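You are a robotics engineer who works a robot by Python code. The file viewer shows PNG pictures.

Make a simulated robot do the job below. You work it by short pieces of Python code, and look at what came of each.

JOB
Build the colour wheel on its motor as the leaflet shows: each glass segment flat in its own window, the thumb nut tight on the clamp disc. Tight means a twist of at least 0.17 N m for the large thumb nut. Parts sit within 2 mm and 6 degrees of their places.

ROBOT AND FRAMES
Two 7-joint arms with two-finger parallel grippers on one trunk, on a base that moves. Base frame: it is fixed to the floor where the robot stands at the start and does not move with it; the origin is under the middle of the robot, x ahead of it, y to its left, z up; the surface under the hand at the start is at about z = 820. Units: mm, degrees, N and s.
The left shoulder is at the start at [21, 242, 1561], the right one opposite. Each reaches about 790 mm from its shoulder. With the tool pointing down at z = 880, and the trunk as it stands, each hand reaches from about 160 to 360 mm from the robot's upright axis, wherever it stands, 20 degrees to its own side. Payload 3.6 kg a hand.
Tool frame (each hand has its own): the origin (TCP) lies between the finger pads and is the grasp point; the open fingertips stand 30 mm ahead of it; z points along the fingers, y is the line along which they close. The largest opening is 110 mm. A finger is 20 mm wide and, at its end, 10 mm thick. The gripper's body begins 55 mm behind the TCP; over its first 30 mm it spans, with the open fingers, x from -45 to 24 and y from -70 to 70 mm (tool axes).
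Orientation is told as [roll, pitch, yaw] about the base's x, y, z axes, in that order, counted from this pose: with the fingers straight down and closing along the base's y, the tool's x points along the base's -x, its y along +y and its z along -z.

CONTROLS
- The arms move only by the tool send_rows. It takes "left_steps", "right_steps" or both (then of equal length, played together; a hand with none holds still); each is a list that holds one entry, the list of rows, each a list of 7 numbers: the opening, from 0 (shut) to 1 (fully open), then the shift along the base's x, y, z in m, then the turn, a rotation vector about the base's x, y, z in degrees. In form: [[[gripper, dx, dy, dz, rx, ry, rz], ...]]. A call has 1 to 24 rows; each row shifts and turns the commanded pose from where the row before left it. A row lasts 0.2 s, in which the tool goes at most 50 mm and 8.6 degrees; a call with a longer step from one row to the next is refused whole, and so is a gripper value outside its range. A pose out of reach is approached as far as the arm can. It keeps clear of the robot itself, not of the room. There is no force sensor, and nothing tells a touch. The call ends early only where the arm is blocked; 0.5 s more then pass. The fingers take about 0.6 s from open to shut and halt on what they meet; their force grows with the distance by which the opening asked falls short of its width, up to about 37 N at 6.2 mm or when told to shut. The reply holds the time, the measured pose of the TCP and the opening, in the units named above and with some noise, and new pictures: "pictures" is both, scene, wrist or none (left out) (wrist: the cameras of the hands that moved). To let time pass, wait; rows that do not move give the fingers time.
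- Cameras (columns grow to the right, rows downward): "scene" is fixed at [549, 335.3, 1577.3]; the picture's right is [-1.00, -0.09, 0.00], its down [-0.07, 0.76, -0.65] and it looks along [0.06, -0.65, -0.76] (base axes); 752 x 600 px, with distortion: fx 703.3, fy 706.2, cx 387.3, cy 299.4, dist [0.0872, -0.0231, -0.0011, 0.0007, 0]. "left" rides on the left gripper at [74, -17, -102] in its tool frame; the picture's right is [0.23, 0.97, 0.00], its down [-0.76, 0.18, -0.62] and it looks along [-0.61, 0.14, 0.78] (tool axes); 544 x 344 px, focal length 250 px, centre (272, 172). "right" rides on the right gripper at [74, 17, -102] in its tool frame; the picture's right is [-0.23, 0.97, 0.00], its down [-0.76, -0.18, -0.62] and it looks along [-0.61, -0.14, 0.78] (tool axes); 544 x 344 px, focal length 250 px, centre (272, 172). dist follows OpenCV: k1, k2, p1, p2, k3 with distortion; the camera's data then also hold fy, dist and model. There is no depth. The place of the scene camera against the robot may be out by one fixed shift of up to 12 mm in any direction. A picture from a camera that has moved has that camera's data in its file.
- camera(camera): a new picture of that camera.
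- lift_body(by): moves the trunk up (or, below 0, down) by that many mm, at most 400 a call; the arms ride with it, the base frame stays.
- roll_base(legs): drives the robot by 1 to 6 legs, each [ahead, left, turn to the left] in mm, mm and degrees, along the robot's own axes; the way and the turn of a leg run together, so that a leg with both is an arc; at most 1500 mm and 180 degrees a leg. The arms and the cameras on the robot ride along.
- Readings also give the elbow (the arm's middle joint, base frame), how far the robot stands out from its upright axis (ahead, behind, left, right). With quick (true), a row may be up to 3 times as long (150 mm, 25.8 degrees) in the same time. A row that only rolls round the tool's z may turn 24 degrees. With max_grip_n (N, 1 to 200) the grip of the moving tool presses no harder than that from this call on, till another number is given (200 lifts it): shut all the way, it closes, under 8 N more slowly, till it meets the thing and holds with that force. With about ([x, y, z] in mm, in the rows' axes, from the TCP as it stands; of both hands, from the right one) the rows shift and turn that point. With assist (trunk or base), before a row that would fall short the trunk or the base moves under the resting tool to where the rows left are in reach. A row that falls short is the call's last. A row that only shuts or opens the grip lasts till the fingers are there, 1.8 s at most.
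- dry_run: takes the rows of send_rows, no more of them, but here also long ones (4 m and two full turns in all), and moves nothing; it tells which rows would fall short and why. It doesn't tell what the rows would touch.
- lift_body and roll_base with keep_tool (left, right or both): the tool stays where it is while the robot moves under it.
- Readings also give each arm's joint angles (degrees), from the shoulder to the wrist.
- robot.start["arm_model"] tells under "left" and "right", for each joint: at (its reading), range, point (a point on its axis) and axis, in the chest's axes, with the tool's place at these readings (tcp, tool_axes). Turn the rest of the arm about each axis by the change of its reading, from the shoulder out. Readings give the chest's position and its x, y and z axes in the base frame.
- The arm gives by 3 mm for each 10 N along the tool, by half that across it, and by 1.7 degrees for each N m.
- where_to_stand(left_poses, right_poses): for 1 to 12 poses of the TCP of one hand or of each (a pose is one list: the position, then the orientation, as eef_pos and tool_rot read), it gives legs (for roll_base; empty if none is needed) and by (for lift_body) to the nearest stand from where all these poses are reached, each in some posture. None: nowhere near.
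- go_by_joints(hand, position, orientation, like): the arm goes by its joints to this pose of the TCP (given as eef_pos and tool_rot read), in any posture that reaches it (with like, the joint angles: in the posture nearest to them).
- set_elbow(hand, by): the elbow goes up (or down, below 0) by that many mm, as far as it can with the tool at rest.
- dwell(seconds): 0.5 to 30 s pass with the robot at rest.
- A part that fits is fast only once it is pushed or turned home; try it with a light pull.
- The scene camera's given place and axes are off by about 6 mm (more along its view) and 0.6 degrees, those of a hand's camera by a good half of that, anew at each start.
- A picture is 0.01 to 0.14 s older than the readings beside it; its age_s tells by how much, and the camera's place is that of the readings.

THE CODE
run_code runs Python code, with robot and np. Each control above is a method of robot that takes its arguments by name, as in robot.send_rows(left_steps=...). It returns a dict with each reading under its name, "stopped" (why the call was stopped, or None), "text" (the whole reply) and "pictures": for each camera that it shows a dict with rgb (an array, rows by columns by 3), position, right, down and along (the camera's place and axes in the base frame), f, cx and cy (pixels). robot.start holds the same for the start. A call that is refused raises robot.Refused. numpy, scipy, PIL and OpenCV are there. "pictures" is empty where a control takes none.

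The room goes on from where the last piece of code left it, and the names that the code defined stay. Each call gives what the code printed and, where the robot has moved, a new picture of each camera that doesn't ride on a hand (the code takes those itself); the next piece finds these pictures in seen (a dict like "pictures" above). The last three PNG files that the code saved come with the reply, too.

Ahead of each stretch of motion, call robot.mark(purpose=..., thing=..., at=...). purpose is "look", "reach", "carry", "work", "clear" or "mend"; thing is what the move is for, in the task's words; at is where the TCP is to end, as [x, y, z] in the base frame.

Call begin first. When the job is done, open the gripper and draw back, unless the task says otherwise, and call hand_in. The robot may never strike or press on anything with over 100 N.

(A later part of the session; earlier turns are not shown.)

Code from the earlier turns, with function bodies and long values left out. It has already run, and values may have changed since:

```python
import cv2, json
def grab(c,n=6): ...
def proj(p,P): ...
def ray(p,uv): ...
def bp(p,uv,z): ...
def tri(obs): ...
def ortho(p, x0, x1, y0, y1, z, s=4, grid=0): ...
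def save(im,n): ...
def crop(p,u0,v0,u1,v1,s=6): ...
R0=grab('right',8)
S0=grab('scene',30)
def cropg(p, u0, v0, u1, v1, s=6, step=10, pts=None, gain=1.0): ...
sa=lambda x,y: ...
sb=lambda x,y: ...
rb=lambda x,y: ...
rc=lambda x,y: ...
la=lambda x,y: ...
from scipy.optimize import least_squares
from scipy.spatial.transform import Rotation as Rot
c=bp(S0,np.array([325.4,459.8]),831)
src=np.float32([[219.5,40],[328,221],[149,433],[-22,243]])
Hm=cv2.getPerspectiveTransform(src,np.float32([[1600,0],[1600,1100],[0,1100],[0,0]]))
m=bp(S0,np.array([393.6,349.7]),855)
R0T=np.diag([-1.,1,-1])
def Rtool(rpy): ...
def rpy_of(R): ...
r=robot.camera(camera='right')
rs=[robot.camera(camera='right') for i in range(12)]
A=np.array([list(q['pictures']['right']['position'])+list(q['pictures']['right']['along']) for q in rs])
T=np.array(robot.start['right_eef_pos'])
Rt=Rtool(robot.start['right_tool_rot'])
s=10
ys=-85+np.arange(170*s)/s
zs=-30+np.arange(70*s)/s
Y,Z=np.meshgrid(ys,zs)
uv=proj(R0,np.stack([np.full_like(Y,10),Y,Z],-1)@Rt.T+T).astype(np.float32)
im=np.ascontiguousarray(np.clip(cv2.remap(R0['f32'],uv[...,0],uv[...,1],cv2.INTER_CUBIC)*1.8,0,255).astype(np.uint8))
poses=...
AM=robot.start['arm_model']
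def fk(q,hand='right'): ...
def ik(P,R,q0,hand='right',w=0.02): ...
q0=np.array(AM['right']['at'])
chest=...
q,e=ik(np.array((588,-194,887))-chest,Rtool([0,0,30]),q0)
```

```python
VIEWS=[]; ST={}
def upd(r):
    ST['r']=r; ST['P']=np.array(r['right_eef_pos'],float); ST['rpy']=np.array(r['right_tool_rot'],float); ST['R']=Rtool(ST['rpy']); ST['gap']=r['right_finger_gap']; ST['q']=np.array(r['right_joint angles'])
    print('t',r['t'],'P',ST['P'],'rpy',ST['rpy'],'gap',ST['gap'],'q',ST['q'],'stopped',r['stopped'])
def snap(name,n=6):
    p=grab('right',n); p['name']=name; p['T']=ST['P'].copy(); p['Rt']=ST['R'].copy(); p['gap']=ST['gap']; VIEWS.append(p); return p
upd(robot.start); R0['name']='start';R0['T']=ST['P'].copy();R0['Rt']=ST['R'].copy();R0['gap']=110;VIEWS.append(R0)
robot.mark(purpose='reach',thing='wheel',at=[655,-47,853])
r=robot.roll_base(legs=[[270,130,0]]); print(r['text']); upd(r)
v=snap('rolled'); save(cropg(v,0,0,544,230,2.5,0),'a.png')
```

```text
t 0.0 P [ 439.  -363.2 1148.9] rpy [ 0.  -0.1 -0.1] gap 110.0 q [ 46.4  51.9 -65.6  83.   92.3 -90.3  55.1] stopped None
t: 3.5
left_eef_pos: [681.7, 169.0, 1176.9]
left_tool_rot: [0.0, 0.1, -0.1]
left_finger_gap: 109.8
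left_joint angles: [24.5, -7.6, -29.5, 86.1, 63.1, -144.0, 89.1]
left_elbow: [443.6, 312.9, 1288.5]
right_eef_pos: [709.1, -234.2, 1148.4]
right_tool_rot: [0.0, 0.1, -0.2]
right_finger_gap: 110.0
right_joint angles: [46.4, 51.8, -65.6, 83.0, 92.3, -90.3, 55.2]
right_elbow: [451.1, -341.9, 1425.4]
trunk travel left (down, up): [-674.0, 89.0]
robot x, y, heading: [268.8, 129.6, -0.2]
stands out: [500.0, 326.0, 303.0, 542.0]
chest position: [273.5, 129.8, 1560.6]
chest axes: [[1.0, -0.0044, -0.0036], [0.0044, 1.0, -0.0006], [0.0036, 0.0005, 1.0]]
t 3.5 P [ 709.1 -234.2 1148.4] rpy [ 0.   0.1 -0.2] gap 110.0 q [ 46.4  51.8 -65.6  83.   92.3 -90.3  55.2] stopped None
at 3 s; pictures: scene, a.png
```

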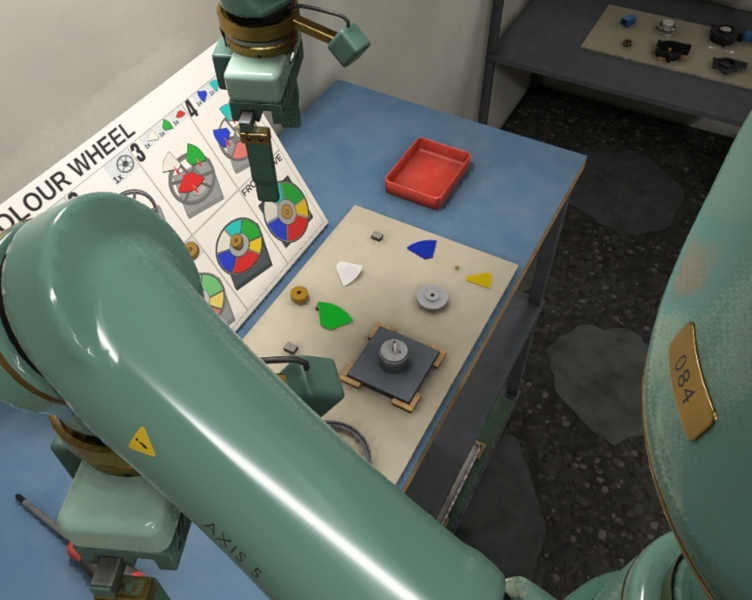

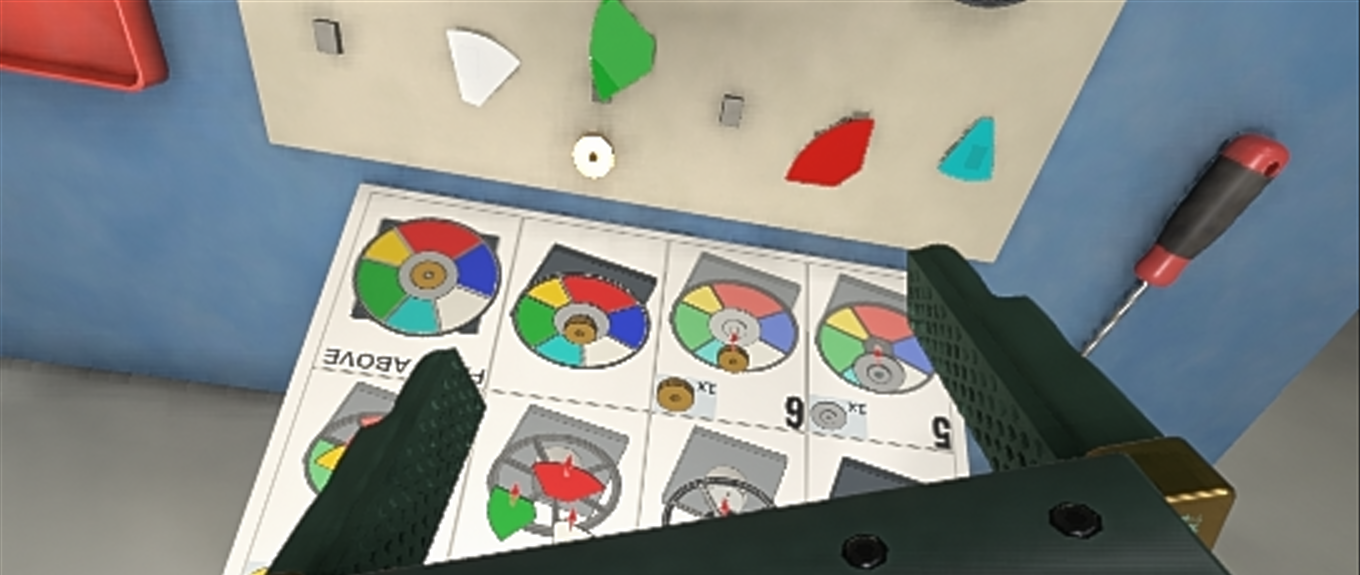

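```python
from scipy.spatial.transform import Slerp
CMD={'P':ST['P'].copy(),'R':ST['R'].copy(),'g':1.0}
def rebase(): CMD['P']=ST['P'].copy(); CMD['R']=ST['R'].copy()
def plan(wps,v=40,w=8.0,nmin=1,blend=0.35,P0=None,R0_=None,g0=None):
    # wps: list of (P,R,g[,turn rotvec in deg]) ; returns rows on a rounded path with eased ends
    P=CMD['P'] if P0 is None else P0; R=CMD['R'] if R0_ is None else R0_; g=CMD['g'] if g0 is None else g0
    segs=[]
    for wp in wps:
        P1=np.array(wp[0],float); R1=R if wp[1] is None else wp[1]; g1=g if wp[2] is None else wp[2]
        rv=Rot.from_matrix(R1@R.T).as_rotvec(degrees=True)
        vv=wp[3] if len(wp)>3 else v
        segs.append((P1-P,rv,g1-g,max(np.linalg.norm(P1-P)/vv,np.linalg.norm(rv)/w,1e-3))); P,R,g=P1,R1,g1
    K=40; D=[]
    for dP,rv,dg,c in segs:
        n=max(1,int(np.ceil(c*K))); D+= [np.r_[dP,rv,dg]/n]*n
    D=np.array(D); k=max(1,int(K*blend*3))
    D=np.stack([np.convolve(D[:,j],np.ones(k)/k) for j in range(7)],1)
    N=max(nmin,int(np.ceil(len(D)/K)))
    C=np.vstack([np.zeros(7),np.cumsum(D,0)])
    Rs=[CMD['R'] if R0_ is None else R0_]
    for d in D: Rs.append(Rot.from_rotvec(d[3:6],degrees=True).as_matrix()@Rs[-1])
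    idx=np.round(np.linspace(0,len(D),N+1)).astype(int)
    Rk=[Rs[i] for i in idx]; Rk[-1]=R
    gs=CMD['g'] if g0 is None else g0
    rows=[]
    for i in range(N):
        d=C[idx[i+1]]-C[idx[i]]
        rv=Rot.from_matrix(Rk[i+1]@Rk[i].T).as_rotvec(degrees=True)
        rows.append([float(np.clip(gs+C[idx[i+1],6],0,1))]+[float(x) for x in d[:3]/1000]+[float(x) for x in rv])
    return rows,(P,R,g)
def send(rows,end=None,**kw):
    for i in range(0,len(rows),24):
        r=robot.send_rows(right_steps=[rows[i:i+24]],pictures='none',**kw)
        if r['stopped']: print(r['text']); break
    upd(r)
    if end is not None: CMD['P'],CMD['R'],CMD['g']=end[0].copy(),end[1].copy(),end[2]
    print('  err',(ST['P']-CMD['P']).round(2),Rot.from_matrix(ST['R']@CMD['R'].T).as_rotvec(degrees=True).round(2),'rows',len(rows))
    return r
def go(wps,v=40,w=8.0,nmin=1,blend=0.35,hold=0,**kw):
    rows,end=plan(wps,v,w,nmin,blend); rows+= [[end[2],0,0,0,0,0,0]]*hold
    return send(rows,end,**kw)
Y=lambda a:Rtool([0,0,a])
rows,end=plan([((655,-47,1160),Y(46),1)])
print(len(rows),robot.dry_run(right_steps=[rows])['text'])
r=send(rows,end); v=snap('w_hi')
r=robot.lift_body(by=-250); print(r['text']); upd(r); rebase()
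v2=snap('w_mid'); save(cropg(v,0,0,544,230,2.5,0),'a.png'); save(cropg(v2,100,0,500,230,3.5,0),'b.png')
```

```text
7 every row is in reach
t 5.3 P [ 652.1  -46.7 1162.4] rpy [ 0.   0.  45.9] gap 110.0 q [  48.7   38.2  -74.8  101.9   88.5 -102.6   46.5] stopped None
  err [-2.9  0.3  2.4] [ 0.   0.  -0.1] rows 7
t: 8.8
left_eef_pos: [679.4, 168.0, 927.4]
left_tool_rot: [0.0, 0.0, -0.1]
left_finger_gap: 109.8
left_joint angles: [23.5, -8.7, -28.7, 91.3, 63.4, -148.7, 91.6]
left_elbow: [440.7, 309.6, 1033.2]
right_eef_pos: [654.0, -49.0, 911.2]
right_tool_rot: [0.0, 0.0, 45.9]
right_finger_gap: 110.0
right_joint angles: [54.6, 40.6, -80.4, 106.3, 87.9, -99.4, 49.6]
right_elbow: [513.6, -293.9, 1153.7]
trunk travel left (down, up): [-424.0, 339.0]
robot x, y, heading: [268.6, 129.5, -0.3]
stands out: [458.0, 326.0, 303.0, 490.0]
chest position: [291.6, 129.7, 1311.2]
chest axes: [[0.9983, -0.0044, -0.0589], [0.0044, 1.0, 0.0], [0.0589, -0.0003, 0.9983]]
t 8.8 P [654.  -49.  911.2] rpy [ 0.   0.  45.9] gap 110.0 q [ 54.6  40.6 -80.4 106.3  87.9 -99.4  49.6] stopped None
at 9 s; pictures: scene, a.png, b.png
```

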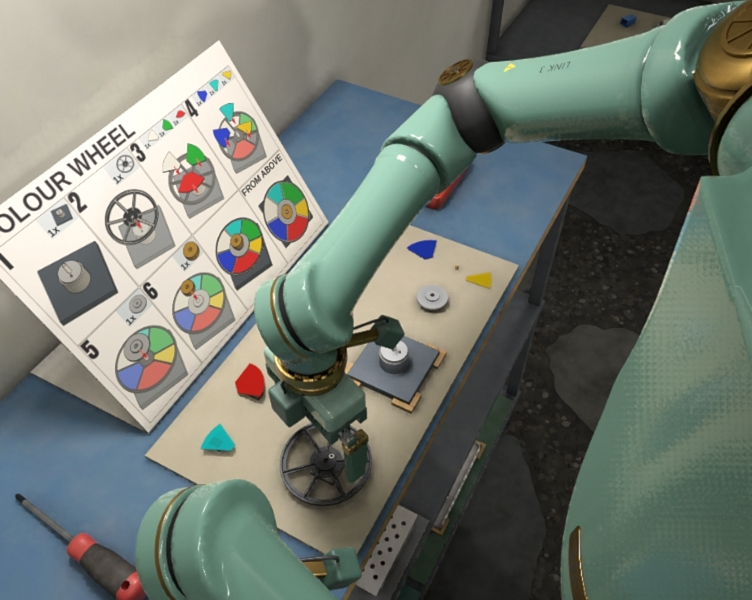

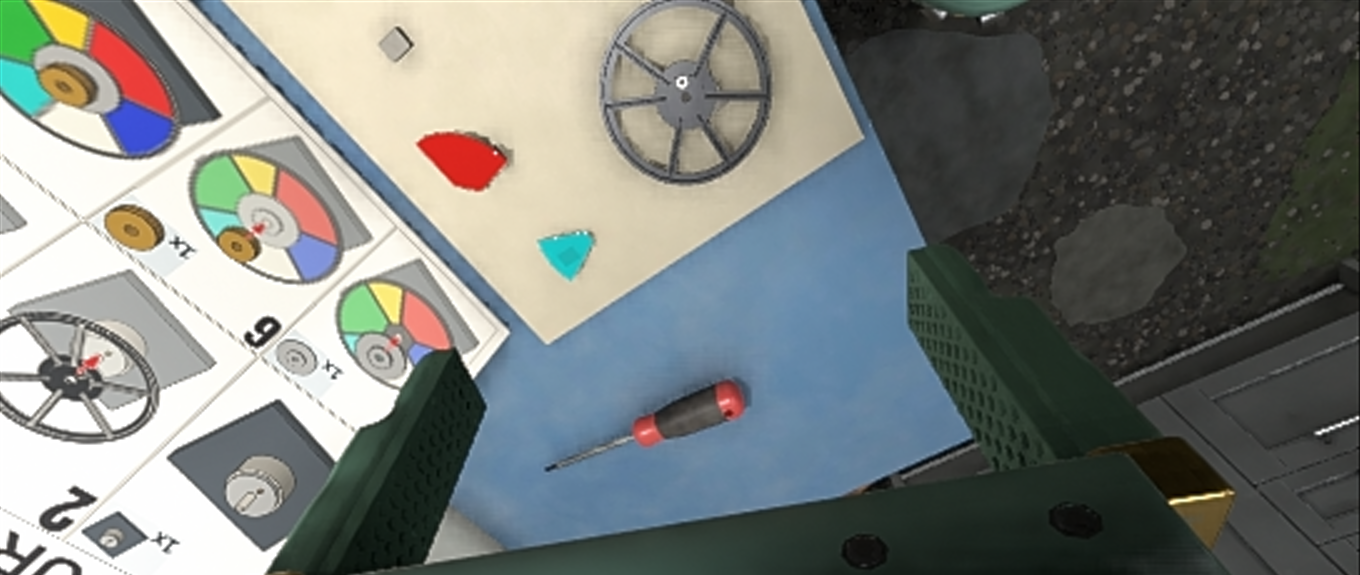

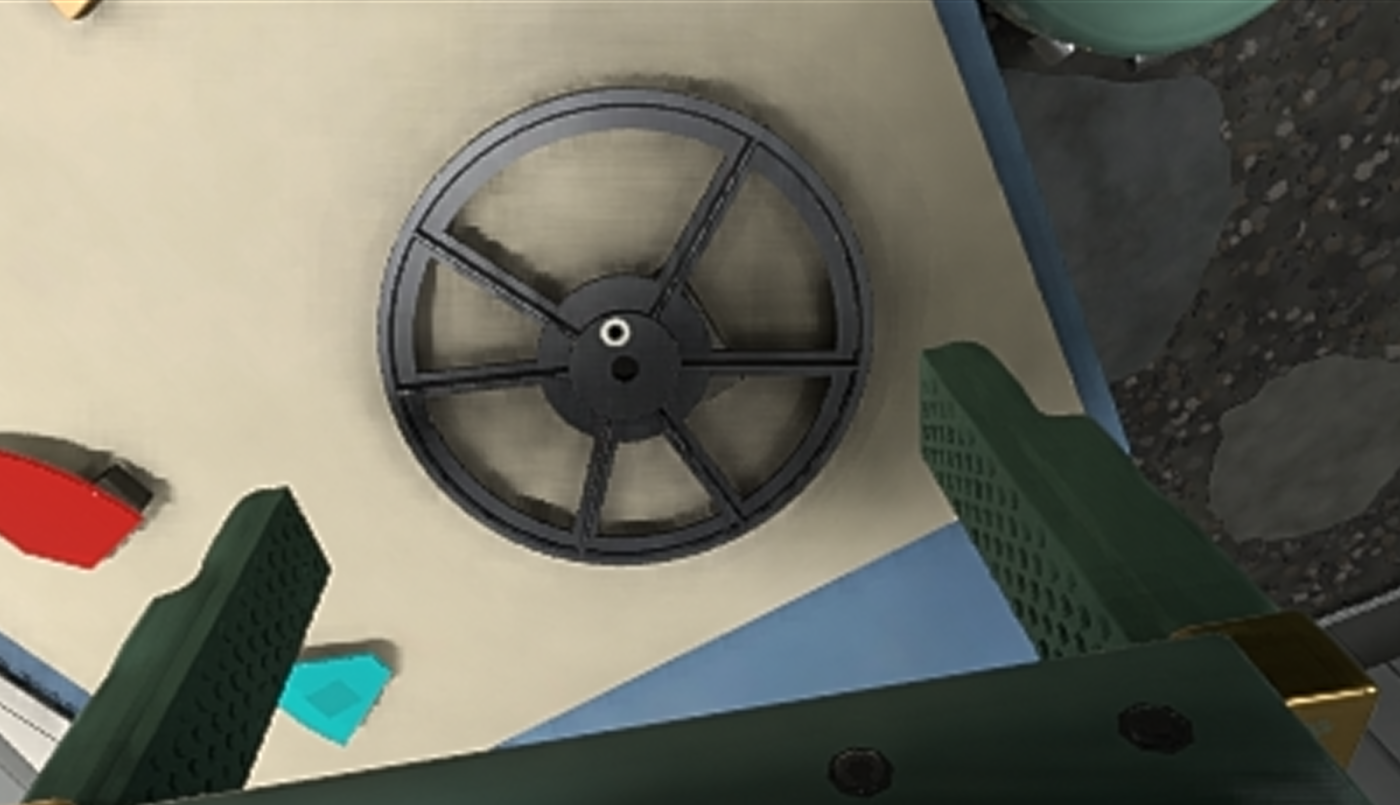

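```python
v2=VIEWS[-1]; g=grab('right',20); v2['f32']=g['f32']; v2['rgb']=g['rgb']
print({k:v for k,v in v2.items() if k not in('rgb','f32')})
save(cropg(v2,200,18,358,168,9,10,gain=1.7),'a.png')
save(cropg(v2,80,110,230,220,9,10,gain=1.2),'b.png')
```

```text
{'position': array([ 589.2,  -88.2, 1012.8]), 'right': array([-0.544 ,  0.8391, -0.0011]), 'down': array([0.6558, 0.4261, 0.6232]), 'along': array([ 0.5234,  0.3382, -0.7821]), 'f': 250.2, 'cx': 272.0, 'cy': 172.0, 'age_s': 0.072, 'name': 'w_mid', 'T': array([654. , -49. , 911.2]), 'Rt': array([[-0.6959128, -0.7181263,  0.       ],
       [-0.7181263,  0.6959128,  0.       ],
       [ 0.       ,  0.       , -1.       ]]), 'gap': 110.0}
at 9 s; pictures: a.png, b.png
```

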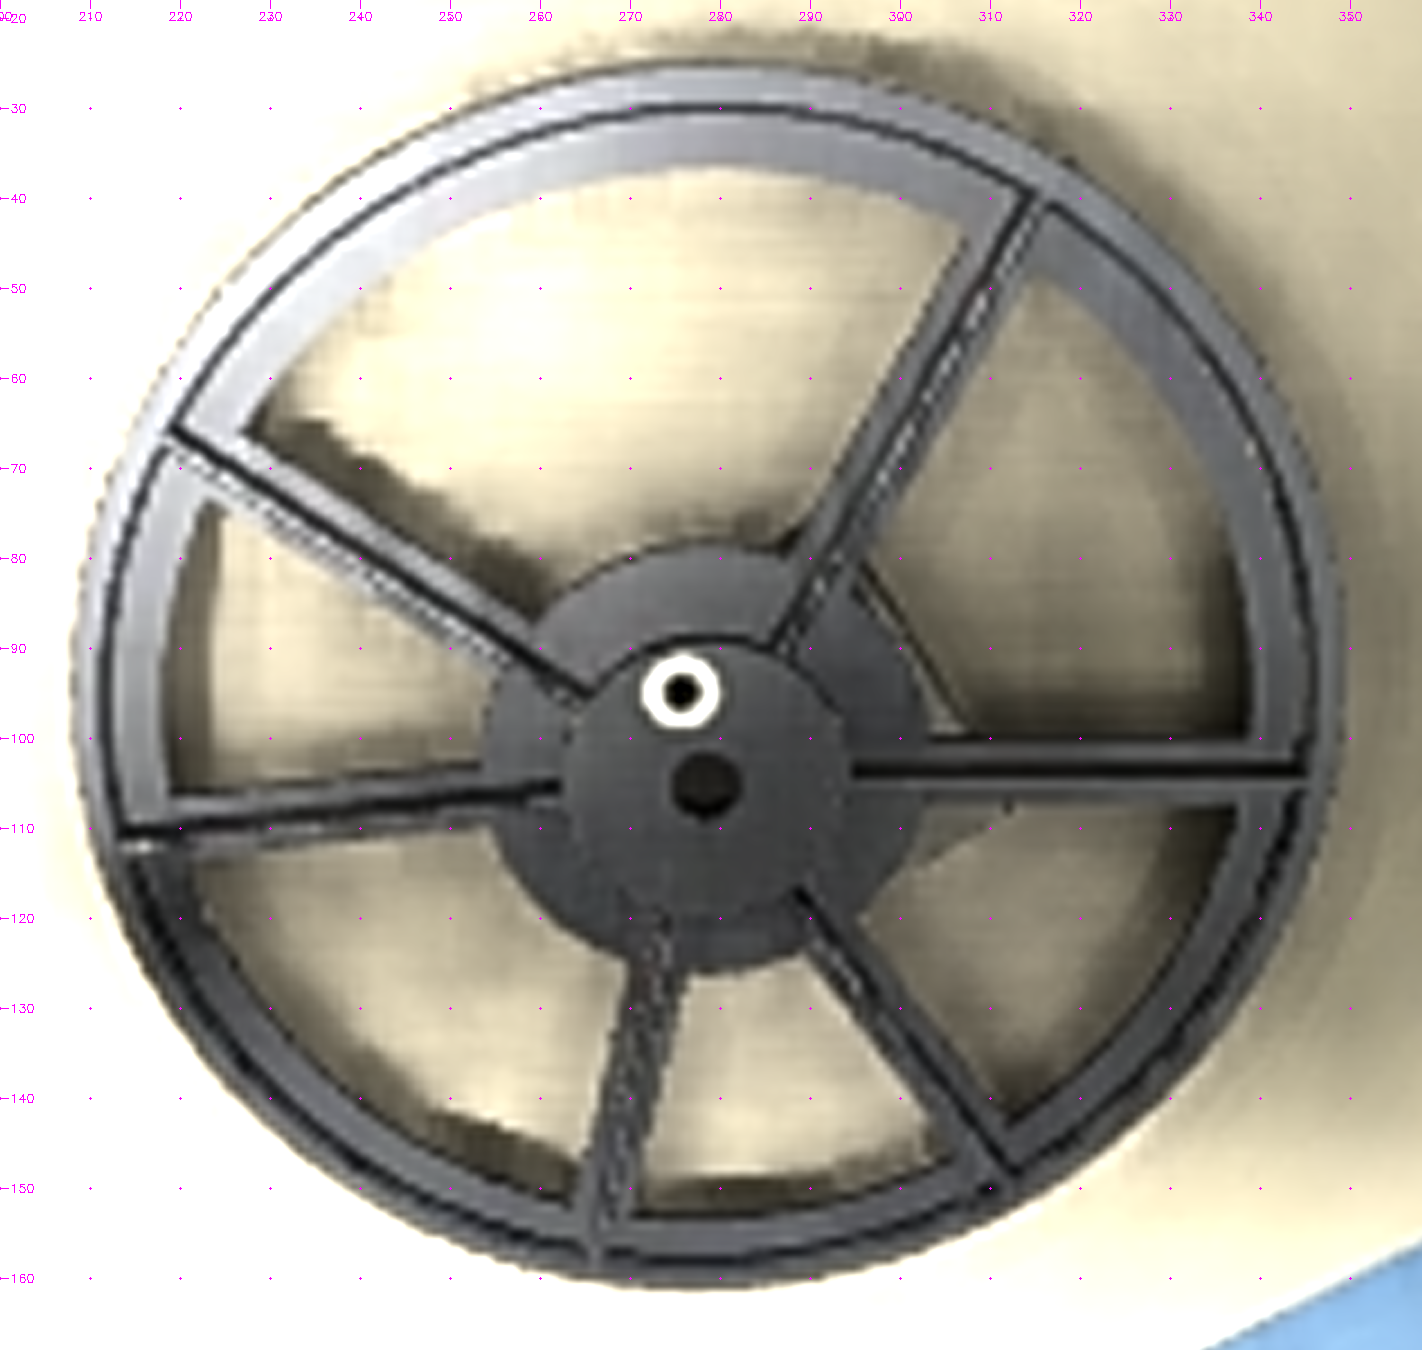

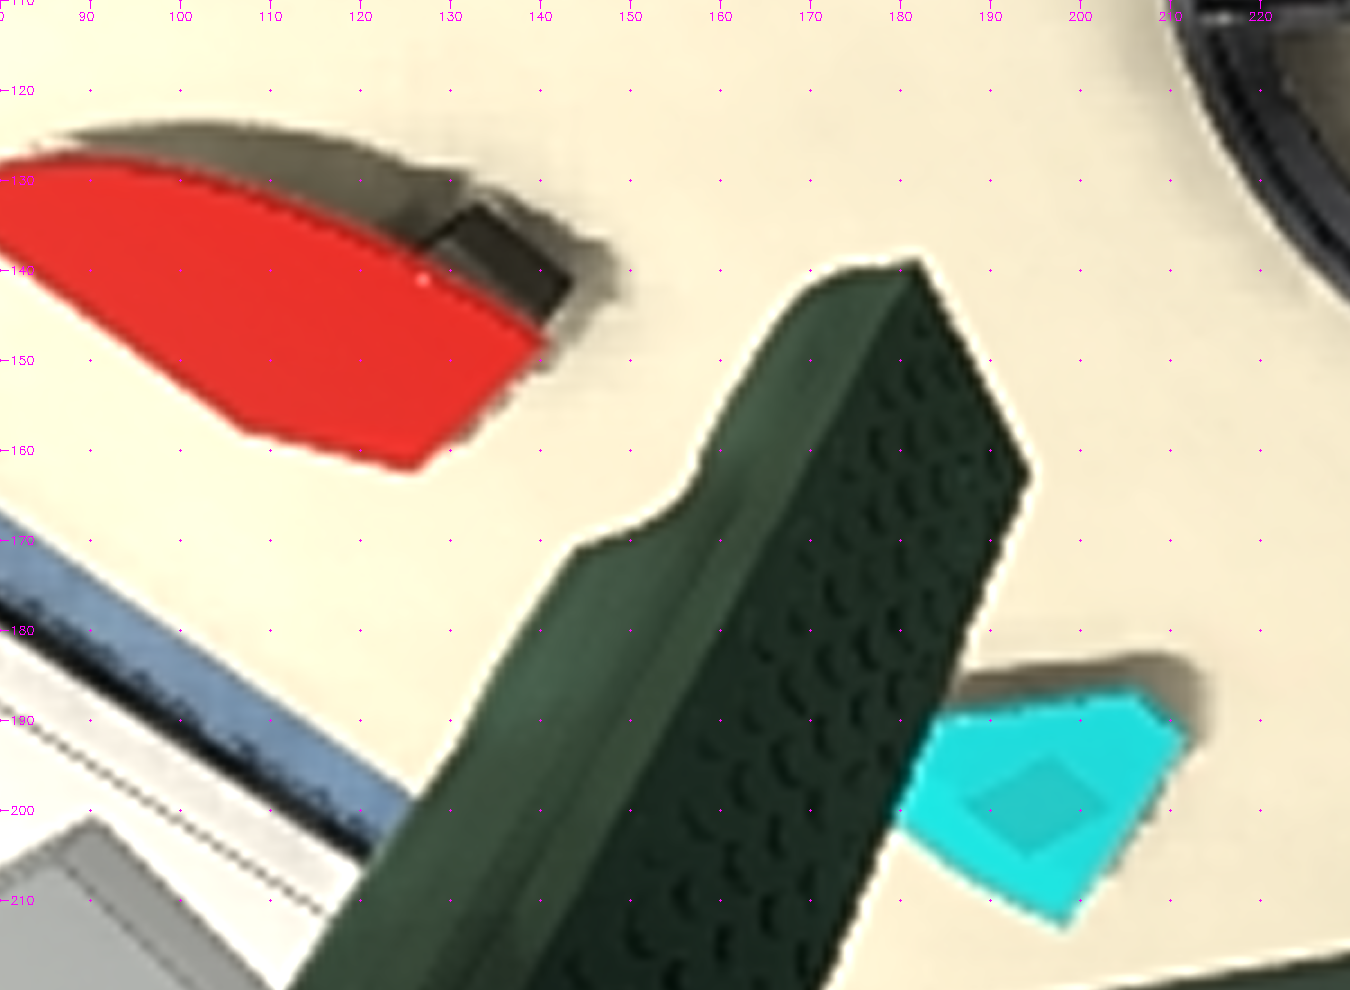

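```python
for v in VIEWS:
    C=np.stack([v['right'],v['down'],v['along']],1)
    print(v['name'],(v['Rt'].T@(v['position']-v['T'])).round(2),(v['position']-v['T']-v['Rt']@[74,17,-102]).round(2),(v['Rt'].T@C).T.round(4).tolist())
r=robot.dwell(seconds=0.5); upd(r); v=snap('w_mid2',12)
C=np.stack([v['right'],v['down'],v['along']],1)
print(v['position'],(v['Rt'].T@(v['position']-v['T'])).round(2),(v['position']-v['T']-v['Rt']@[74,17,-102]).round(2),(v['Rt'].T@C).T.round(4).tolist())
a=cv2.cvtColor(v2['f32'][20:170,200:360],cv2.COLOR_RGB2GRAY); b=cv2.cvtColor(v['f32'][20:170,200:360],cv2.COLOR_RGB2GRAY)
print(cv2.findTransformECC(a,b,np.eye(2,3,dtype=np.float32),cv2.MOTION_TRANSLATION))
print(r['text'])
```

```text
start [  74.45   18.07 -101.63] [-0.45  1.07 -0.37] [[-0.2259, 0.9742, 0.0026], [-0.7639, -0.1756, -0.6211], [-0.6046, -0.1422, 0.7838]]
rolled [  75.14   18.04 -102.07] [-1.14  1.04  0.07] [[-0.2276, 0.9738, 0.0022], [-0.7614, -0.1766, -0.6237], [-0.607, -0.1436, 0.7816]]
w_hi [ 73.28  16.99 -99.3 ] [ 0.51  0.51 -2.7 ] [[-0.2258, 0.9742, -0.0011], [-0.762, -0.1774, -0.6228], [-0.6069, -0.1397, 0.7824]]
w_mid [  73.25   19.25 -101.6 ] [-1.09  2.11 -0.4 ] [[-0.224, 0.9746, 0.0011], [-0.7624, -0.1744, -0.6232], [-0.6071, -0.1405, 0.7821]]
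t 9.3 P [653.8 -47.6 911.7] rpy [ 0.   0.  45.9] gap 110.0 q [ 54.5  40.5 -80.4 106.2  87.9 -99.3  49.6] stopped None
[ 588.2  -88.  1012. ] [  74.66   18.99 -100.3 ] [-1.89  0.91 -1.7 ] [[-0.2253, 0.9742, 0.0002], [-0.7615, -0.176, -0.6237], [-0.6077, -0.1407, 0.7816]]
(0.9878543518700174, array([[ 1.        ,  0.        , -0.30141613],
       [ 0.        ,  1.        ,  0.45842913]], dtype=float32))
t: 9.3
left_eef_pos: [679.7, 168.0, 926.9]
left_tool_rot: [0.0, 0.0, -0.2]
left_finger_gap: 109.8
left_joint angles: [23.6, -8.6, -28.7, 91.2, 63.4, -148.7, 91.6]
left_elbow: [444.8, 309.7, 1033.4]
right_eef_pos: [653.8, -47.6, 911.7]
right_tool_rot: [0.0, 0.0, 45.9]
right_finger_gap: 110.0
right_joint angles: [54.5, 40.5, -80.4, 106.2, 87.9, -99.3, 49.6]
right_elbow: [510.7, -295.2, 1155.8]
trunk travel left (down, up): [-424.0, 339.0]
robot x, y, heading: [268.6, 129.5, -0.3]
stands out: [458.0, 326.0, 302.0, 490.0]
chest position: [291.9, 129.6, 1311.1]
chest axes: [[0.9982, -0.0044, -0.0592], [0.0044, 1.0, 0.0001], [0.0592, -0.0003, 0.9982]]
at 9 s; pictures: scene
```

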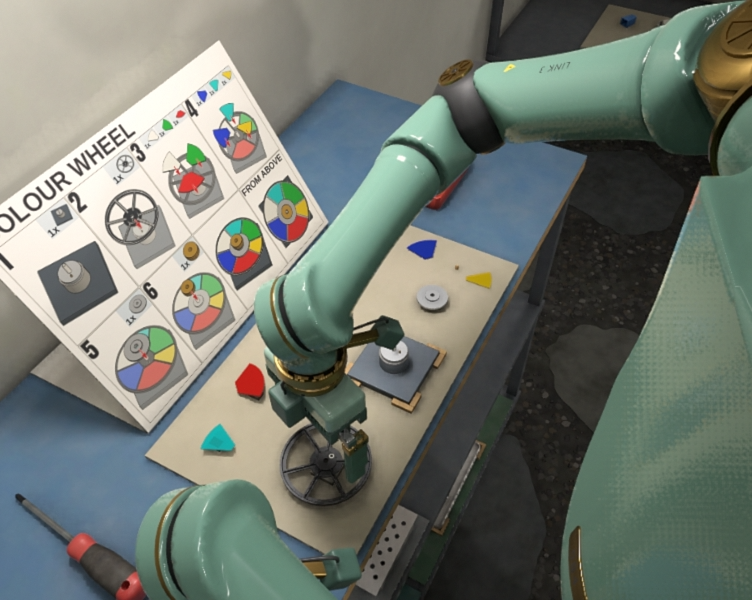

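```python
prev=VIEWS[-1]
for i in range(2):
    r=robot.dwell(seconds=0.5); upd(r); v=snap('w_mid%d'%(3+i),12)
    a=cv2.cvtColor(prev['f32'][20:170,200:360],cv2.COLOR_RGB2GRAY); b=cv2.cvtColor(v['f32'][20:170,200:360],cv2.COLOR_RGB2GRAY)
    print(v['position'],v['right'],v['along'],cv2.findTransformECC(a,b,np.eye(2,3,dtype=np.float32),cv2.MOTION_TRANSLATION)[1][:,2]); prev=v
for v in VIEWS[-4:]: print(v['position'],proj(v,[654,-47,831]))
```

```text
t 9.9 P [653.8 -47.6 911.6] rpy [ 0.   0.  45.9] gap 110.0 q [ 54.5  40.5 -80.4 106.2  87.9 -99.3  49.5] stopped None
[ 588.3  -88.1 1011.9] [-0.5428  0.8398 -0.    ] [ 0.5238  0.3385 -0.7817] [-0.04742261  0.08425805]
t 10.4 P [653.9 -47.7 911.5] rpy [ 0.   0.  45.9] gap 110.0 q [ 54.5  40.5 -80.4 106.2  87.9 -99.3  49.5] stopped None
[ 588.3  -88.1 1011.9] [-0.5428  0.8398 -0.    ] [ 0.5239  0.3385 -0.7817] [0.03609695 0.03967277]
[ 589.2  -88.2 1012.8] [271.36764035 101.8958959 ]
[ 588.2  -88.  1012. ] [270.35476958 103.0602271 ]
[ 588.3  -88.1 1011.9] [270.48855815 103.08721591]
[ 588.3  -88.1 1011.9] [270.48861048 103.0841825 ]
at 10 s; pictures: scene
```

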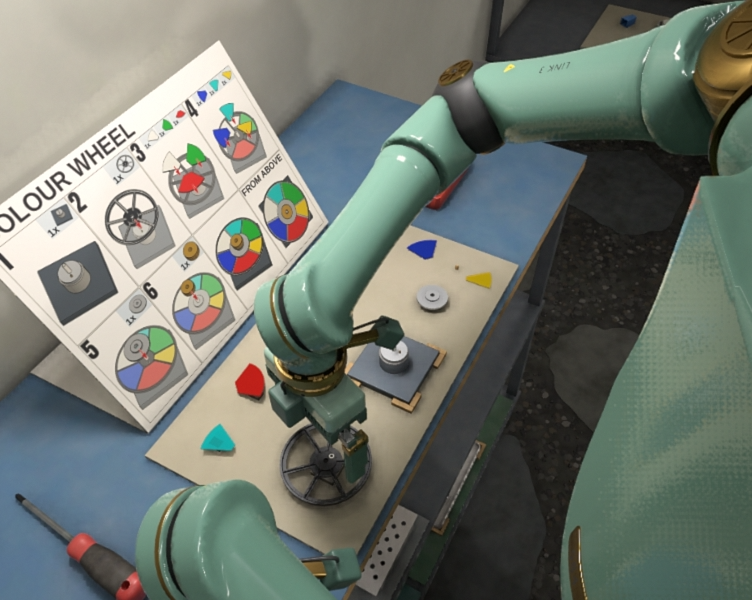

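```python
del VIEWS[3]; del VIEWS[3]; del VIEWS[3]   # keep the settled hover view
VIEWS[-1]['name']='w_mid'
from scipy.ndimage import map_coordinates
from scipy.spatial import ConvexHull
a_=np.array([-74,-17,102.]); 
Cn=np.array([[-0.2262,0.9741,0.0],[-0.762,-0.177,-0.6229],[-0.6068,-0.1409,0.7823]]).T
u_,_,vt_=np.linalg.svd(Cn); Cn=u_@vt_
OFF=np.array([74.,17,-102])
def rv(v): return cv2.Rodrigues(np.radians(np.asarray(v,float)))[0]
PAR={}; PRI={}
def addpar(k,val,sig,mean=None):
    PAR[k]=np.array(val,float); PRI[k]=(np.array(val if mean is None else mean,float),np.array(sig,float)*np.ones(len(val)))
addpar('he',[0]*6,[.3,.3,.3,2.5,2.5,2.5]); addpar('sc',[0]*6,[.6,.6,.6,8,8,8])
VW={}
def addview(v):
    VW[v['name']]=v
    if 'dist' in v: return
    C=np.stack([v['right'],v['down'],v['along']],1); u,_,vt=np.linalg.svd(C@Cn.T); v['Rn']=u@vt
    v['Tn']=0.7*(v['position']-v['Rn']@OFF)+0.3*v['T']
    addpar('v_'+v['name'],[0]*6,[.06,.06,.06,.55,.55,.55])
def toolpose(n,P=None):
    P=PAR if P is None else P; v=VW[n]; d=P['v_'+n]; return v['Tn']+d[3:],rv(d[:3])@v['Rn']
def cam(n,P=None):
    P=PAR if P is None else P; v=VW[n]
    if 'dist' in v:
        C=np.stack([v['right'],v['down'],v['along']],1)@rv(P['sc'][:3]); pos=v['position']+P['sc'][3:]
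        c=dict(fy=v['fy'],dist=v['dist'])
    else:
        T,R=toolpose(n,P); C=R@Cn@rv(P['he'][:3]); pos=T+R@(OFF+P['he'][3:]); c={}
    c.update(position=pos,right=C[:,0],down=C[:,1],along=C[:,2],f=v['f'],cx=v['cx']-.5,cy=v['cy']-.5,rgb=v['rgb'],f32=v['f32']); return c
def vkeys(n): return ['sc'] if 'dist' in VW[n] else ['he','v_'+n]
S0['name']='S0'; addview(S0)
for v in VIEWS: addview(v)
OBJ={}   # name -> dict(keys, fn(P)->verts (own frame), pose key or None, held, edges or None(hull), chan)
def verts(o,n,P=None):
    P=PAR if P is None else P; V=OBJ[o]['fn'](P)
    if OBJ[o].get('held'):
        T,R=toolpose(n,P); V=V@R.T+T
    return V
def place(V,p): return V@(rv([p[3],p[4],0])@rv([0,0,p[5]])).T+p[:3]
def circ(r,z,n=72,c=(0,0)):
    a=np.arange(n)*2*np.pi/n; r=r*(1+(np.pi/n)**2/3); return np.stack([c[0]+r*np.cos(a),c[1]+r*np.sin(a),np.full(n,z)],1)
def ring(n,o=0): return [(o+i,o+(i+1)%n) for i in range(n)]
def gripmask(n,pad=2.5):
    v=VW[n]; m=np.zeros(v['rgb'].shape[:2],np.uint8)
    if 'dist' in v: return m
    c=cam(n); T,R=toolpose(n); h=v['gap']/2
    boxes=[(-45,24,-75,75,-85,-54)]
    for s in (1,-1): boxes+=[(-10,10,s*(h-0.3),s*(h+9.5),0,30),(-10,10,s*(h-0.3),s*(h+14),-50,4),(-13,13,s*(h-1),s*(h+20),-56,-40)]
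    for b in boxes:
        V=np.array([[x,y,z] for x in b[:2] for y in b[2:4] for z in b[4:]])
        cv2.fillConvexPoly(m,cv2.convexHull(np.round(proj(c,V@R.T+T)).astype(np.int32)),1)
    k=int(pad); return cv2.dilate(m,np.ones((2*k+1,2*k+1),np.uint8))
MEAS={}
def samp(img,uv): return np.stack([map_coordinates(img[...,k],[uv[...,1],uv[...,0]],order=1,mode='nearest') for k in range(3)],-1)
def measure(o,n,rng=3,step=1.5,thr=None,excl=None,sig=0.3,keep=None):
    ob=OBJ[o]; c=cam(n); V=verts(o,n); uv=proj(c,V); img=VW[n]['f32']; H,W=img.shape[:2]
    if ((V-c['position'])@c['along']).min()<5: return
    if ob.get('edges') is None:
        h=ConvexHull(uv).vertices; E=list(zip(h,np.roll(h,-1)))
    else: E=ob['edges']
    I=[];J=[];Q=[];N=[]
    for i,j in E:
        d=uv[j]-uv[i]; L=np.linalg.norm(d)
        if L<0.5: continue
        k=max(1,int(L/step)); t=(np.arange(k)+.5)/k
        if L>8: t=t[(t*L>1.5)&((1-t)*L>1.5)]
        if len(t)>60: t=t[np.linspace(0,len(t)-1,60).astype(int)]
        for tt in t: I.append(i);J.append(j);Q.append(uv[i]+tt*d);N.append(np.array([d[1],-d[0]])/L)
    I,J,Q,N=map(np.array,(I,J,Q,N))
    ok=(Q[:,0]>rng+2)&(Q[:,0]<W-rng-3)&(Q[:,1]>rng+2)&(Q[:,1]<H-rng-3)
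    I,J,Q,N=I[ok],J[ok],Q[ok],N[ok]
    if len(I)==0: MEAS.pop((o,n),None); return
    m=gripmask(n) if not ob.get('nomask') else np.zeros((H,W),np.uint8)
    if excl is not None:
        for e in excl: cv2.fillConvexPoly(m,cv2.convexHull(np.round(proj(c,verts(e,n)) if isinstance(e,str) else np.array(e)).astype(np.int32)),1)
        m=cv2.dilate(m,np.ones((3,3),np.uint8))
    ok=m[Q[:,1].round().astype(int),Q[:,0].round().astype(int)]==0
    if keep is not None: ok&=keep(Q)
    I,J,Q,N=I[ok],J[ok],Q[ok],N[ok]
    if len(I)==0: MEAS.pop((o,n),None); return
    ts=np.arange(-rng-1,rng+1.01,0.25); Tn=np.stack([-N[:,1],N[:,0]],1)
    prof=sum(samp(img,Q[:,None]+ts[None,:,None]*N[:,None]+s*Tn[:,None]) for s in(-.5,0,.5))/3
    ch=ob.get('chan'); pol=ob.get('pol',0)
    if ch is None: g=np.linalg.norm(prof[:,6:]-prof[:,:-6],axis=-1)
    else:
        p=prof@np.array(ch,float) if not callable(ch) else ch(prof); g=p[:,6:]-p[:,:-6]; g=np.abs(g) if pol==0 else g*pol
    tg=ts[3:-3]; k=np.argmax(g*np.exp(-0.5*(tg/(rng*1.2))**2),1); ar=np.arange(len(k)); gm=g[ar,k]
    w=np.clip(g-0.6*gm[:,None],0,None)*(np.abs(tg[None]-tg[k][:,None])<1.3); off=(w*tg).sum(1)/np.maximum(w.sum(1),1e-6)
    ok=(gm>(thr or ob.get('thr',15)))&(k>0)&(k<len(tg)-1)
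    if ok.sum()<2: MEAS.pop((o,n),None); return
    MEAS[(o,n)]=dict(I=I[ok],J=J[ok],Q=(Q+off[:,None]*N)[ok],sig=sig*max(1,np.sqrt(ok.sum()/40)))
def addpts(o,n,idx,uv,sig=0.5): MEAS[(o,n)]=dict(I=np.array(idx),J=None,Q=np.array(uv,float),sig=sig)
def resid(o,n,P):
    m=MEAS[(o,n)]; uv=proj(cam(n,P),verts(o,n,P))
    if m['J'] is None: return (uv[m['I']]-m['Q']).ravel()
    d=uv[m['J']]-uv[m['I']]; e=m['Q']-uv[m['I']]
    return (d[:,1]*e[:,0]-d[:,0]*e[:,1])/np.linalg.norm(d,axis=1)
COV={}
def solve(free=None,it=4,views=None,objs=None,show=True):
    ms=[k for k in MEAS if (views is None or k[1] in views) and (objs is None or k[0] in objs)]
    ks=sorted({k for o,n in ms for k in OBJ[o]['keys']+vkeys(n) if free is None or k in free})
    ms=[(o,n) for o,n in ms if any(k in ks for k in OBJ[o]['keys']+vkeys(n))]
    ix={};N=0
    for k in ks: ix[k]=N; N+=len(PAR[k])
    for _ in range(it):
        A=np.zeros((N,N)); b=np.zeros(N)
        for k in ks:
            s=slice(ix[k],ix[k]+len(PAR[k])); A[s,s]+=np.diag(1/PRI[k][1]**2); b[s]-=(PAR[k]-PRI[k][0])/PRI[k][1]**2
        for o,n in ms:
            r0=resid(o,n,PAR); cols=[];Jm=[]
            for k in OBJ[o]['keys']+vkeys(n):
                if k not in ix: continue
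                for i in range(len(PAR[k])):
                    if PRI[k][1][i]<2e-3: continue
                    PAR[k][i]+=1e-3; Jm.append((resid(o,n,PAR)-r0)/1e-3); PAR[k][i]-=1e-3; cols.append(ix[k]+i)
            if not cols: continue
            Jm=np.array(Jm).T; sc=max(0.4,1.5*np.median(np.abs(r0))); w=1/(1+(r0/sc)**2)/MEAS[(o,n)]['sig']**2
            A[np.ix_(cols,cols)]+=Jm.T@(Jm*w[:,None]); b[cols]-=Jm.T@(w*r0)
        dx=np.linalg.solve(A,b)
        for k in ks: PAR[k]+=dx[ix[k]:ix[k]+len(PAR[k])]
    sd=np.sqrt(np.diag(np.linalg.inv(A)))
    for k in ks: COV[k]=sd[ix[k]:ix[k]+len(PAR[k])]
    if show: print({o+'/'+n:(len(MEAS[(o,n)]['Q']),round(float(np.median(np.abs(resid(o,n,PAR)))),2)) for o,n in ms})
def pp(*ks):
    for k in ks: print(k,PAR[k].round(2),'+-',COV.get(k,np.zeros(1)).round(2))
def overlay(n,box,s=6,objs=None,gain=1.0,pts=True,step=10):
    c=cam(n); im=cropg(VW[n],*box,s,step,gain=gain); f=lambda q:tuple(int(round(x)) for x in np.clip((q-np.array(box[:2]))*s,-1e5,1e5))
    for o in (objs or [k[0] for k in MEAS if k[1]==n]):
        uv=proj(c,verts(o,n)); E=OBJ[o].get('draw',OBJ[o].get('edges'))
        if E is None: h=ConvexHull(uv).vertices; E=list(zip(h,np.roll(h,-1)))
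        for i,j in E: cv2.line(im,f(uv[i]),f(uv[j]),(255,128,0),1,cv2.LINE_AA)
        if pts and (o,n) in MEAS:
            for q in MEAS[(o,n)]['Q']: cv2.circle(im,f(q),1,(0,0,0) if 0 else (0,255,255),-1)
    return im
# objects
addpar('mat',[632,-216,818.5,0,0,-23,138,249],[20,20,10,.001,.001,3,10,10])
OBJ['mat']=dict(keys=['mat'],fn=lambda P:place(np.array([[a*P['mat'][6],b*P['mat'][7],0] for a,b in((1,1),(-1,1),(-1,-1),(1,-1))]),P['mat']),edges=ring(4),chan=[1,0.3,-0.3],thr=25)
# wheel: pose (top centre, yaw = pin hole), geometry: outer R, thickness, pin r, hole R, ring R
addpar('wp',[655,-47,831,0,0,-134],[10,10,10,.2,.2,5]); addpar('wg',[52.5,4,8.5,2.9,3.2],[2,1,1,1,1])
def wheelobjs(tag,key,held=False):
    M=(lambda V:V*[-1,1,-1]) if held else (lambda V:V)
    OBJ['wout'+tag]=dict(keys=[key,'wg'],held=held,fn=lambda P:M(place(np.vstack([circ(P['wg'][0],0),circ(P['wg'][0],-P['wg'][1])]),P[key])),chan=[.6,.4,0],pol=1,thr=12)
    OBJ['whole'+tag]=dict(keys=[key,'wg'],held=held,fn=lambda P:M(place(circ(P['wg'][3],0,16),P[key])),chan=[.33,.33,.33],pol=1,thr=5)
    OBJ['wring'+tag]=dict(keys=[key,'wg'],held=held,fn=lambda P:M(place(circ(P['wg'][4],0,16,(P['wg'][2],0)),P[key])),chan=[.33,.33,.33],pol=-1)
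wheelobjs('','wp')
# segments: local frame = wheel frame (apex at origin, x outward); pose refers to the point x=32 on the top face
TH=dict(red=85,yellow=41,green=71.5,cyan=48,white=53.3,blue=61)
addpar('sg',[48.7,1.2,2.0],[2,1,.7])   # outer R, side inset, thickness
def segoutline(R,ins,th,xin,n=14):
    h=np.radians(th/2); a=h-np.arcsin(ins/R); A=np.linspace(-a,a,n+1)
    yin=xin*np.tan(h)-ins/np.cos(h)
    return np.vstack([np.stack([R*np.cos(A),R*np.sin(A)],1),[[xin,yin],[xin,-yin]]])
def segverts(P,c):
    o=segoutline(P['sg'][0],P['sg'][1],*P['g_'+c])-[32,0]; return np.vstack([np.c_[o,np.zeros(len(o))],np.c_[o,np.full(len(o),-P['sg'][2])]])
CH=dict(red=[1,-1,0],yellow=[.5,.5,-1],green=[-1,1,0],cyan=[-1,.5,.5],white=[-.6,0,1],blue=[-.7,-.3,1])
def segobj(name,c,key,held=False):
    M=(lambda V:V*[-1,1,-1]) if held else (lambda V:V)
    OBJ[name]=dict(keys=[key,'sg','g_'+c],held=held,fn=lambda P:M(place(segverts(P,c),P[key])),chan=CH[c],pol=-1,thr=8 if c=='white' else 20)
init=dict(red=[768,-155,827,0,0,-145],yellow=[476,-356,820.5,0,0,180],green=[677,-265,825,0,0,-112],cyan=[788,-65,831,0,0,-12],white=[666,-348,829,0,0,143],blue=[560,-410,820.5,0,0,-66.5])
for c in TH:
    addpar('g_'+c,[TH[c],13.5],[2,2]); addpar('p_'+c,init[c],[15,15,15,20,20,15]); segobj(c,c,'p_'+c)
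# seed from picked corners: vertices 0 (outer cw),14 (outer ccw),15 (inner ccw),16 (inner cw)
def seed(o,n,pts,sig=1.0): addpts(o,n,list(pts.keys()),list(pts.values()),sig)
A=lambda x,y:(325+x/7,195+y/7); B=lambda x,y:(135+x/5,250+y/5); RB=lambda x,y:(230+x/8,20+y/8); V25=lambda x,y:(x/2.5,y/2.5)
seed('mat','S0',{0:B(47,1025),1:B(1072,1585),2:A(1354,487),3:A(205,64)})
seed('mat','start',{1:(539.9,81.9),2:RB(164,52),3:RB(46,1201)})
seed('mat','rolled',{0:V25(994,262),3:V25(270,143)}); seed('mat','w_hi',{0:V25(548,344),1:V25(865,137)})
seed('blue','S0',{14:A(570,368),0:A(779,314),16:A(752,433),15:A(697,447)}); seed('blue','start',{14:RB(283,852),0:RB(153,697),16:RB(308,680),15:RB(344,722)})
seed('yellow','S0',{14:A(1155,538),0:A(1152,651)}); seed('yellow','start',{14:RB(317,263),0:RB(478,229),15:RB(408,426),16:RB(446,422)})
seed('white','S0',{14:A(262,489),0:A(126,638),16:A(72,490),15:A(103,459)}); seed('white','start',{14:RB(549,1037),0:RB(681,1070),16:RB(578,1152),15:RB(547,1146)}); seed('white','rolled',{14:V25(446,30),0:V25(521,62),16:V25(478,106),15:V25(461,97)})
seed('green','S0',{14:B(914,257),0:B(1088,351),16:B(977,400),15:B(929,376)}); seed('green','start',{14:RB(866,1156),0:RB(921,951),16:RB(999,1032),15:RB(987,1088)}); seed('green','rolled',{14:V25(598,98),16:V25(656,37),15:V25(651,67)})
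seed('red','S0',{14:B(572,565),0:B(625,730),16:B(514,713),15:B(498,659)}); seed('red','rolled',{14:V25(785,181),0:V25(875,119),16:V25(864,166),15:V25(835,186)}); seed('red','w_hi',{14:V25(417,146),0:V25(508,156),16:V25(486,190),15:V25(454,187)})
seed('cyan','S0',{0:B(422,866),14:B(325,992),15:B(481,1002),16:B(499,975)}); seed('cyan','rolled',{0:V25(937,170),14:V25(992,181),15:V25(995,118),16:V25(981,116)}); seed('cyan','w_mid',{14:(198,213),15:(212,192),16:(206,186.5)})
solve(it=6); pp('he','sc','mat','sg',*['p_'+c for c in TH],*['g_'+c for c in TH])
```

```text
{'mat/S0': (4, 0.09), 'mat/start': (3, 0.14), 'mat/rolled': (2, 0.17), 'mat/w_hi': (2, 0.37), 'blue/S0': (4, 0.04), 'blue/start': (4, 0.12), 'yellow/S0': (2, 0.12), 'yellow/start': (4, 0.08), 'white/S0': (4, 0.27), 'white/start': (4, 0.2), 'white/rolled': (4, 0.21), 'green/S0': (4, 0.24), 'green/start': (4, 0.17), 'green/rolled': (3, 0.35), 'red/S0': (4, 0.18), 'red/rolled': (4, 0.16), 'red/w_hi': (4, 0.3), 'cyan/S0': (4, 0.12), 'cyan/rolled': (4, 0.19), 'cyan/w_mid': (3, 0.08)}
he [ 0.23  0.03 -0.02  2.51  0.29  0.02] +- [0.22 0.19 0.16 1.64 1.73 2.22]
sc [ 0.03  0.05 -0.39 -2.35  4.34  2.42] +- [0.29 0.3  0.24 5.13 4.1  4.82]
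mat [ 640.38 -213.85  818.39    0.      0.    -22.67  139.63  249.78] +- [1.71 1.72 2.85 0.   0.   0.2  0.76 1.04]
sg [49.97  1.34  2.  ] +- [0.81 0.43 0.7 ]
p_red [ 763.3  -145.37  826.56    6.56   12.63 -150.67] +- [2.13 1.77 3.07 2.93 3.65 1.34]
p_yellow [ 472.9  -355.08  821.49    1.58   -5.69  178.32] +- [ 2.02  1.76  4.61  5.54 13.55  2.05]
p_green [ 674.25 -262.19  824.04  -13.23   -7.42 -111.18] +- [1.89 1.99 2.91 5.31 4.03 1.65]
p_cyan [ 7.7973e+02 -5.8330e+01  8.2814e+02 -3.8000e-01 -6.7000e-01 -2.2570e+01] +- [2.2  1.83 2.73 3.88 2.5  1.24]
p_white [ 665.62 -347.41  826.4   -15.95    6.27  141.74] +- [2.   1.95 2.99 5.09 4.8  1.74]
p_blue [ 5.5579e+02 -4.0792e+02  8.1936e+02 -1.5400e+00  3.2000e-01 -6.6260e+01] +- [1.93 2.16 3.13 4.2  3.95 1.94]
g_red [84.79 13.64] +- [1.8  0.95]
g_yellow [41.01 13.29] +- [1.63 1.52]
g_green [71.23 12.85] +- [1.64 1.  ]
g_cyan [47.61 12.66] +- [1.37 1.12]
g_white [53.36 13.46] +- [1.51 1.21]
g_blue [61.1  13.26] +- [1.57 1.19]
at 10 s; pictures: none, as the robot has not moved
```

```python
for c in ['blue','yellow']:
    PAR['p_'+c][3:5]=0; PRI['p_'+c][1][3:5]=0.2
PAR['p_cyan'][3:5]=0; PRI['p_cyan'][1][3:5]=1
X,e=tri([(cam('S0'),np.array([325.4,459.8])),(cam('w_mid'),np.array([278,105.7])),(cam('w_hi'),np.array(V25(686,97)))]);print(X,e); PAR['wp'][:3]=X
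# motor: shaft axis (x,y), rotor top z, pin angle; geometry rotor R, shaft R, shaft h, pin r, pin R, pin h, plate half, plate dz, plate yaw
X,e=tri([(cam('S0'),np.array(A(519,1092))),(cam('start'),np.array(RB(1312,690)))]);print('pin',X,e)
m=bp(cam('S0'),np.array([393.6,349.7]),X[2]-2)
addpar('mp',[m[0],m[1],m[2],0,0,157.3],[10,10,10,.001,.001,2]); addpar('mg',[17,2.5,17,8.5,1.2,2.5,45,26,3],[2,.5,3,.5,.3,1,3,5,1])
OBJ['rotor']=dict(keys=['mp','mg'],fn=lambda P:place(circ(P['mg'][0],0,36),P['mp']),chan=[.33,.33,.33],pol=-1)
OBJ['shaft']=dict(keys=['mp','mg'],fn=lambda P:place(np.vstack([circ(P['mg'][1],0,16),circ(P['mg'][1],P['mg'][2],16)]),P['mp']))
OBJ['pin']=dict(keys=['mp','mg'],fn=lambda P:place(np.vstack([circ(P['mg'][4],0,12,(P['mg'][3],0)),circ(P['mg'][4],P['mg'][5],12,(P['mg'][3],0))]),P['mp']))
addpar('plate',[m[0],m[1],828,0,0,-22.7,45,45],[10,10,10,.001,.001,3,3,3])
OBJ['plate']=dict(keys=['plate'],fn=lambda P:place(np.array([[a*P['plate'][6],b*P['plate'][7],0] for a,b in((1,1),(-1,1),(-1,-1),(1,-1))]),P['plate']),edges=ring(4))
seed('plate','S0',{0:A(152,1251),1:A(585,1447),2:A(796,1095),3:A(385,915)},.5); seed('plate','start',{1:(380+337/8,50+267/8),2:RB(1135,434),3:RB(978,818)},.5)
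X,e=tri([(cam('S0'),np.array(A(748,696))),(cam('start'),np.array(RB(691,607)))]);print('disc',X,e)
addpar('dp',[*X,0,0,0],[10,10,10,.001,.001,.001]); addpar('dg',[21,2,2,9.5,2.8],[2,1,1,1,.5])  # R, boss h, thickness, boss R, hole R
def discobjs(tag,key,held=False):
    M=(lambda V:V*[-1,1,-1]) if held else (lambda V:V)
    OBJ['disc'+tag]=dict(keys=[key,'dg'],held=held,fn=lambda P:M(place(circ(P['dg'][0],-P['dg'][1],48),P[key])),chan=[-.3,0,1],pol=-1,thr=8)
    OBJ['dhole'+tag]=dict(keys=[key,'dg'],held=held,fn=lambda P:M(place(circ(P['dg'][4],0,16),P[key])),chan=[.33,.33,.33],pol=1)
discobjs('','dp')
X,e=tri([(cam('S0'),np.array(B(818,210))),(cam('start'),np.array(RB(816,1248))),(cam('rolled'),np.array(V25(592,157)))]);print('nut',X,e)
addpar('np',[*X,0,0,0],[10,10,10,.001,.001,.001]); addpar('ng',[12,8,2.5],[2,2,.5])
def nutobjs(tag,key,held=False):
    M=(lambda V:V*[-1,1,-1]) if held else (lambda V:V)
    OBJ['nut'+tag]=dict(keys=[key,'ng'],held=held,fn=lambda P:M(place(np.vstack([circ(P['ng'][0],0,36),circ(P['ng'][0],-P['ng'][1],36)]),P[key])),chan=[.5,.3,-1],pol=-1,thr=10)
    OBJ['nhole'+tag]=dict(keys=[key,'ng'],held=held,fn=lambda P:M(place(circ(P['ng'][2],0,16),P[key])),chan=[.33,.33,.33],pol=1)
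nutobjs('','np')
VIS={'S0':['mat','wout','whole','wring','red','green','cyan','white','blue','yellow','rotor','disc','dhole','nut','nhole'],
'start':['mat','wout','green','white','blue','disc','dhole','nut','nhole'],
'rolled':['mat','red','green','cyan','white','nhole'],
'w_hi':['mat','wout','wring','red','cyan'],'w_mid':['mat','wout','whole','wring','red','cyan']}
for rng in (3,2,1.5):
    for n,os_ in VIS.items():
        for o in os_: measure(o,n,rng if 'hole' not in o and 'ring' not in o else min(rng,1.5))
    solve(it=3,show=rng==1.5)
pp('he','sc','mat','wp','wg','sg','mp','mg','plate','dp','dg','np','ng',*['p_'+c for c in TH],*['g_'+c for c in TH],*['v_'+v['name'] for v in VIEWS])
save(overlay('w_mid',(40,0,420,230),4),'a.png'); save(overlay('S0',(180,200,530,520),4.5),'b.png');save(overlay('start',(225,15,544,200),5),'c.png')
```

```text
[650.19107023 -42.85479066 832.32359945] [array([0., 0.]), array([0.3, 0.1]), array([-0.2, -0. ])]
pin [ 575.79507519 -187.08473942  857.9908013 ] [array([0.4, 0.3]), array([-0.1,  0.3])]
disc [ 539.48681487 -307.78435687  832.34699101] [array([0.1, 0.1]), array([-0. ,  0.1])]
nut [ 726.80745138 -295.93742441  830.16584488] [array([-0.1,  0.1]), array([-0.1,  0.1]), array([ 0. , -0.2])]
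Traceback (most recent call last):
  File "code16", line 36, in <module>
    for o in os_: measure(o,n,rng if 'hole' not in o and 'ring' not in o else min(rng,1.5))
                  ~~~~~~~^^^^^^^^^^^^^^^^^^^^^^^^^^^^^^^^^^^^^^^^^^^^^^^^^^^^^^^^^^^^^^^^^^
  File "code15", line 72, in measure
    ok=(Q[:,0]>rng+2)&(Q[:,0]<W-rng-3)&(Q[:,1]>rng+2)&(Q[:,1]<H-rng-3)
        ~^^^^^
IndexError: too many indices for array: array is 1-dimensional, but 2 were indexed
at 10 s; pictures: none, as the robot has not moved
```

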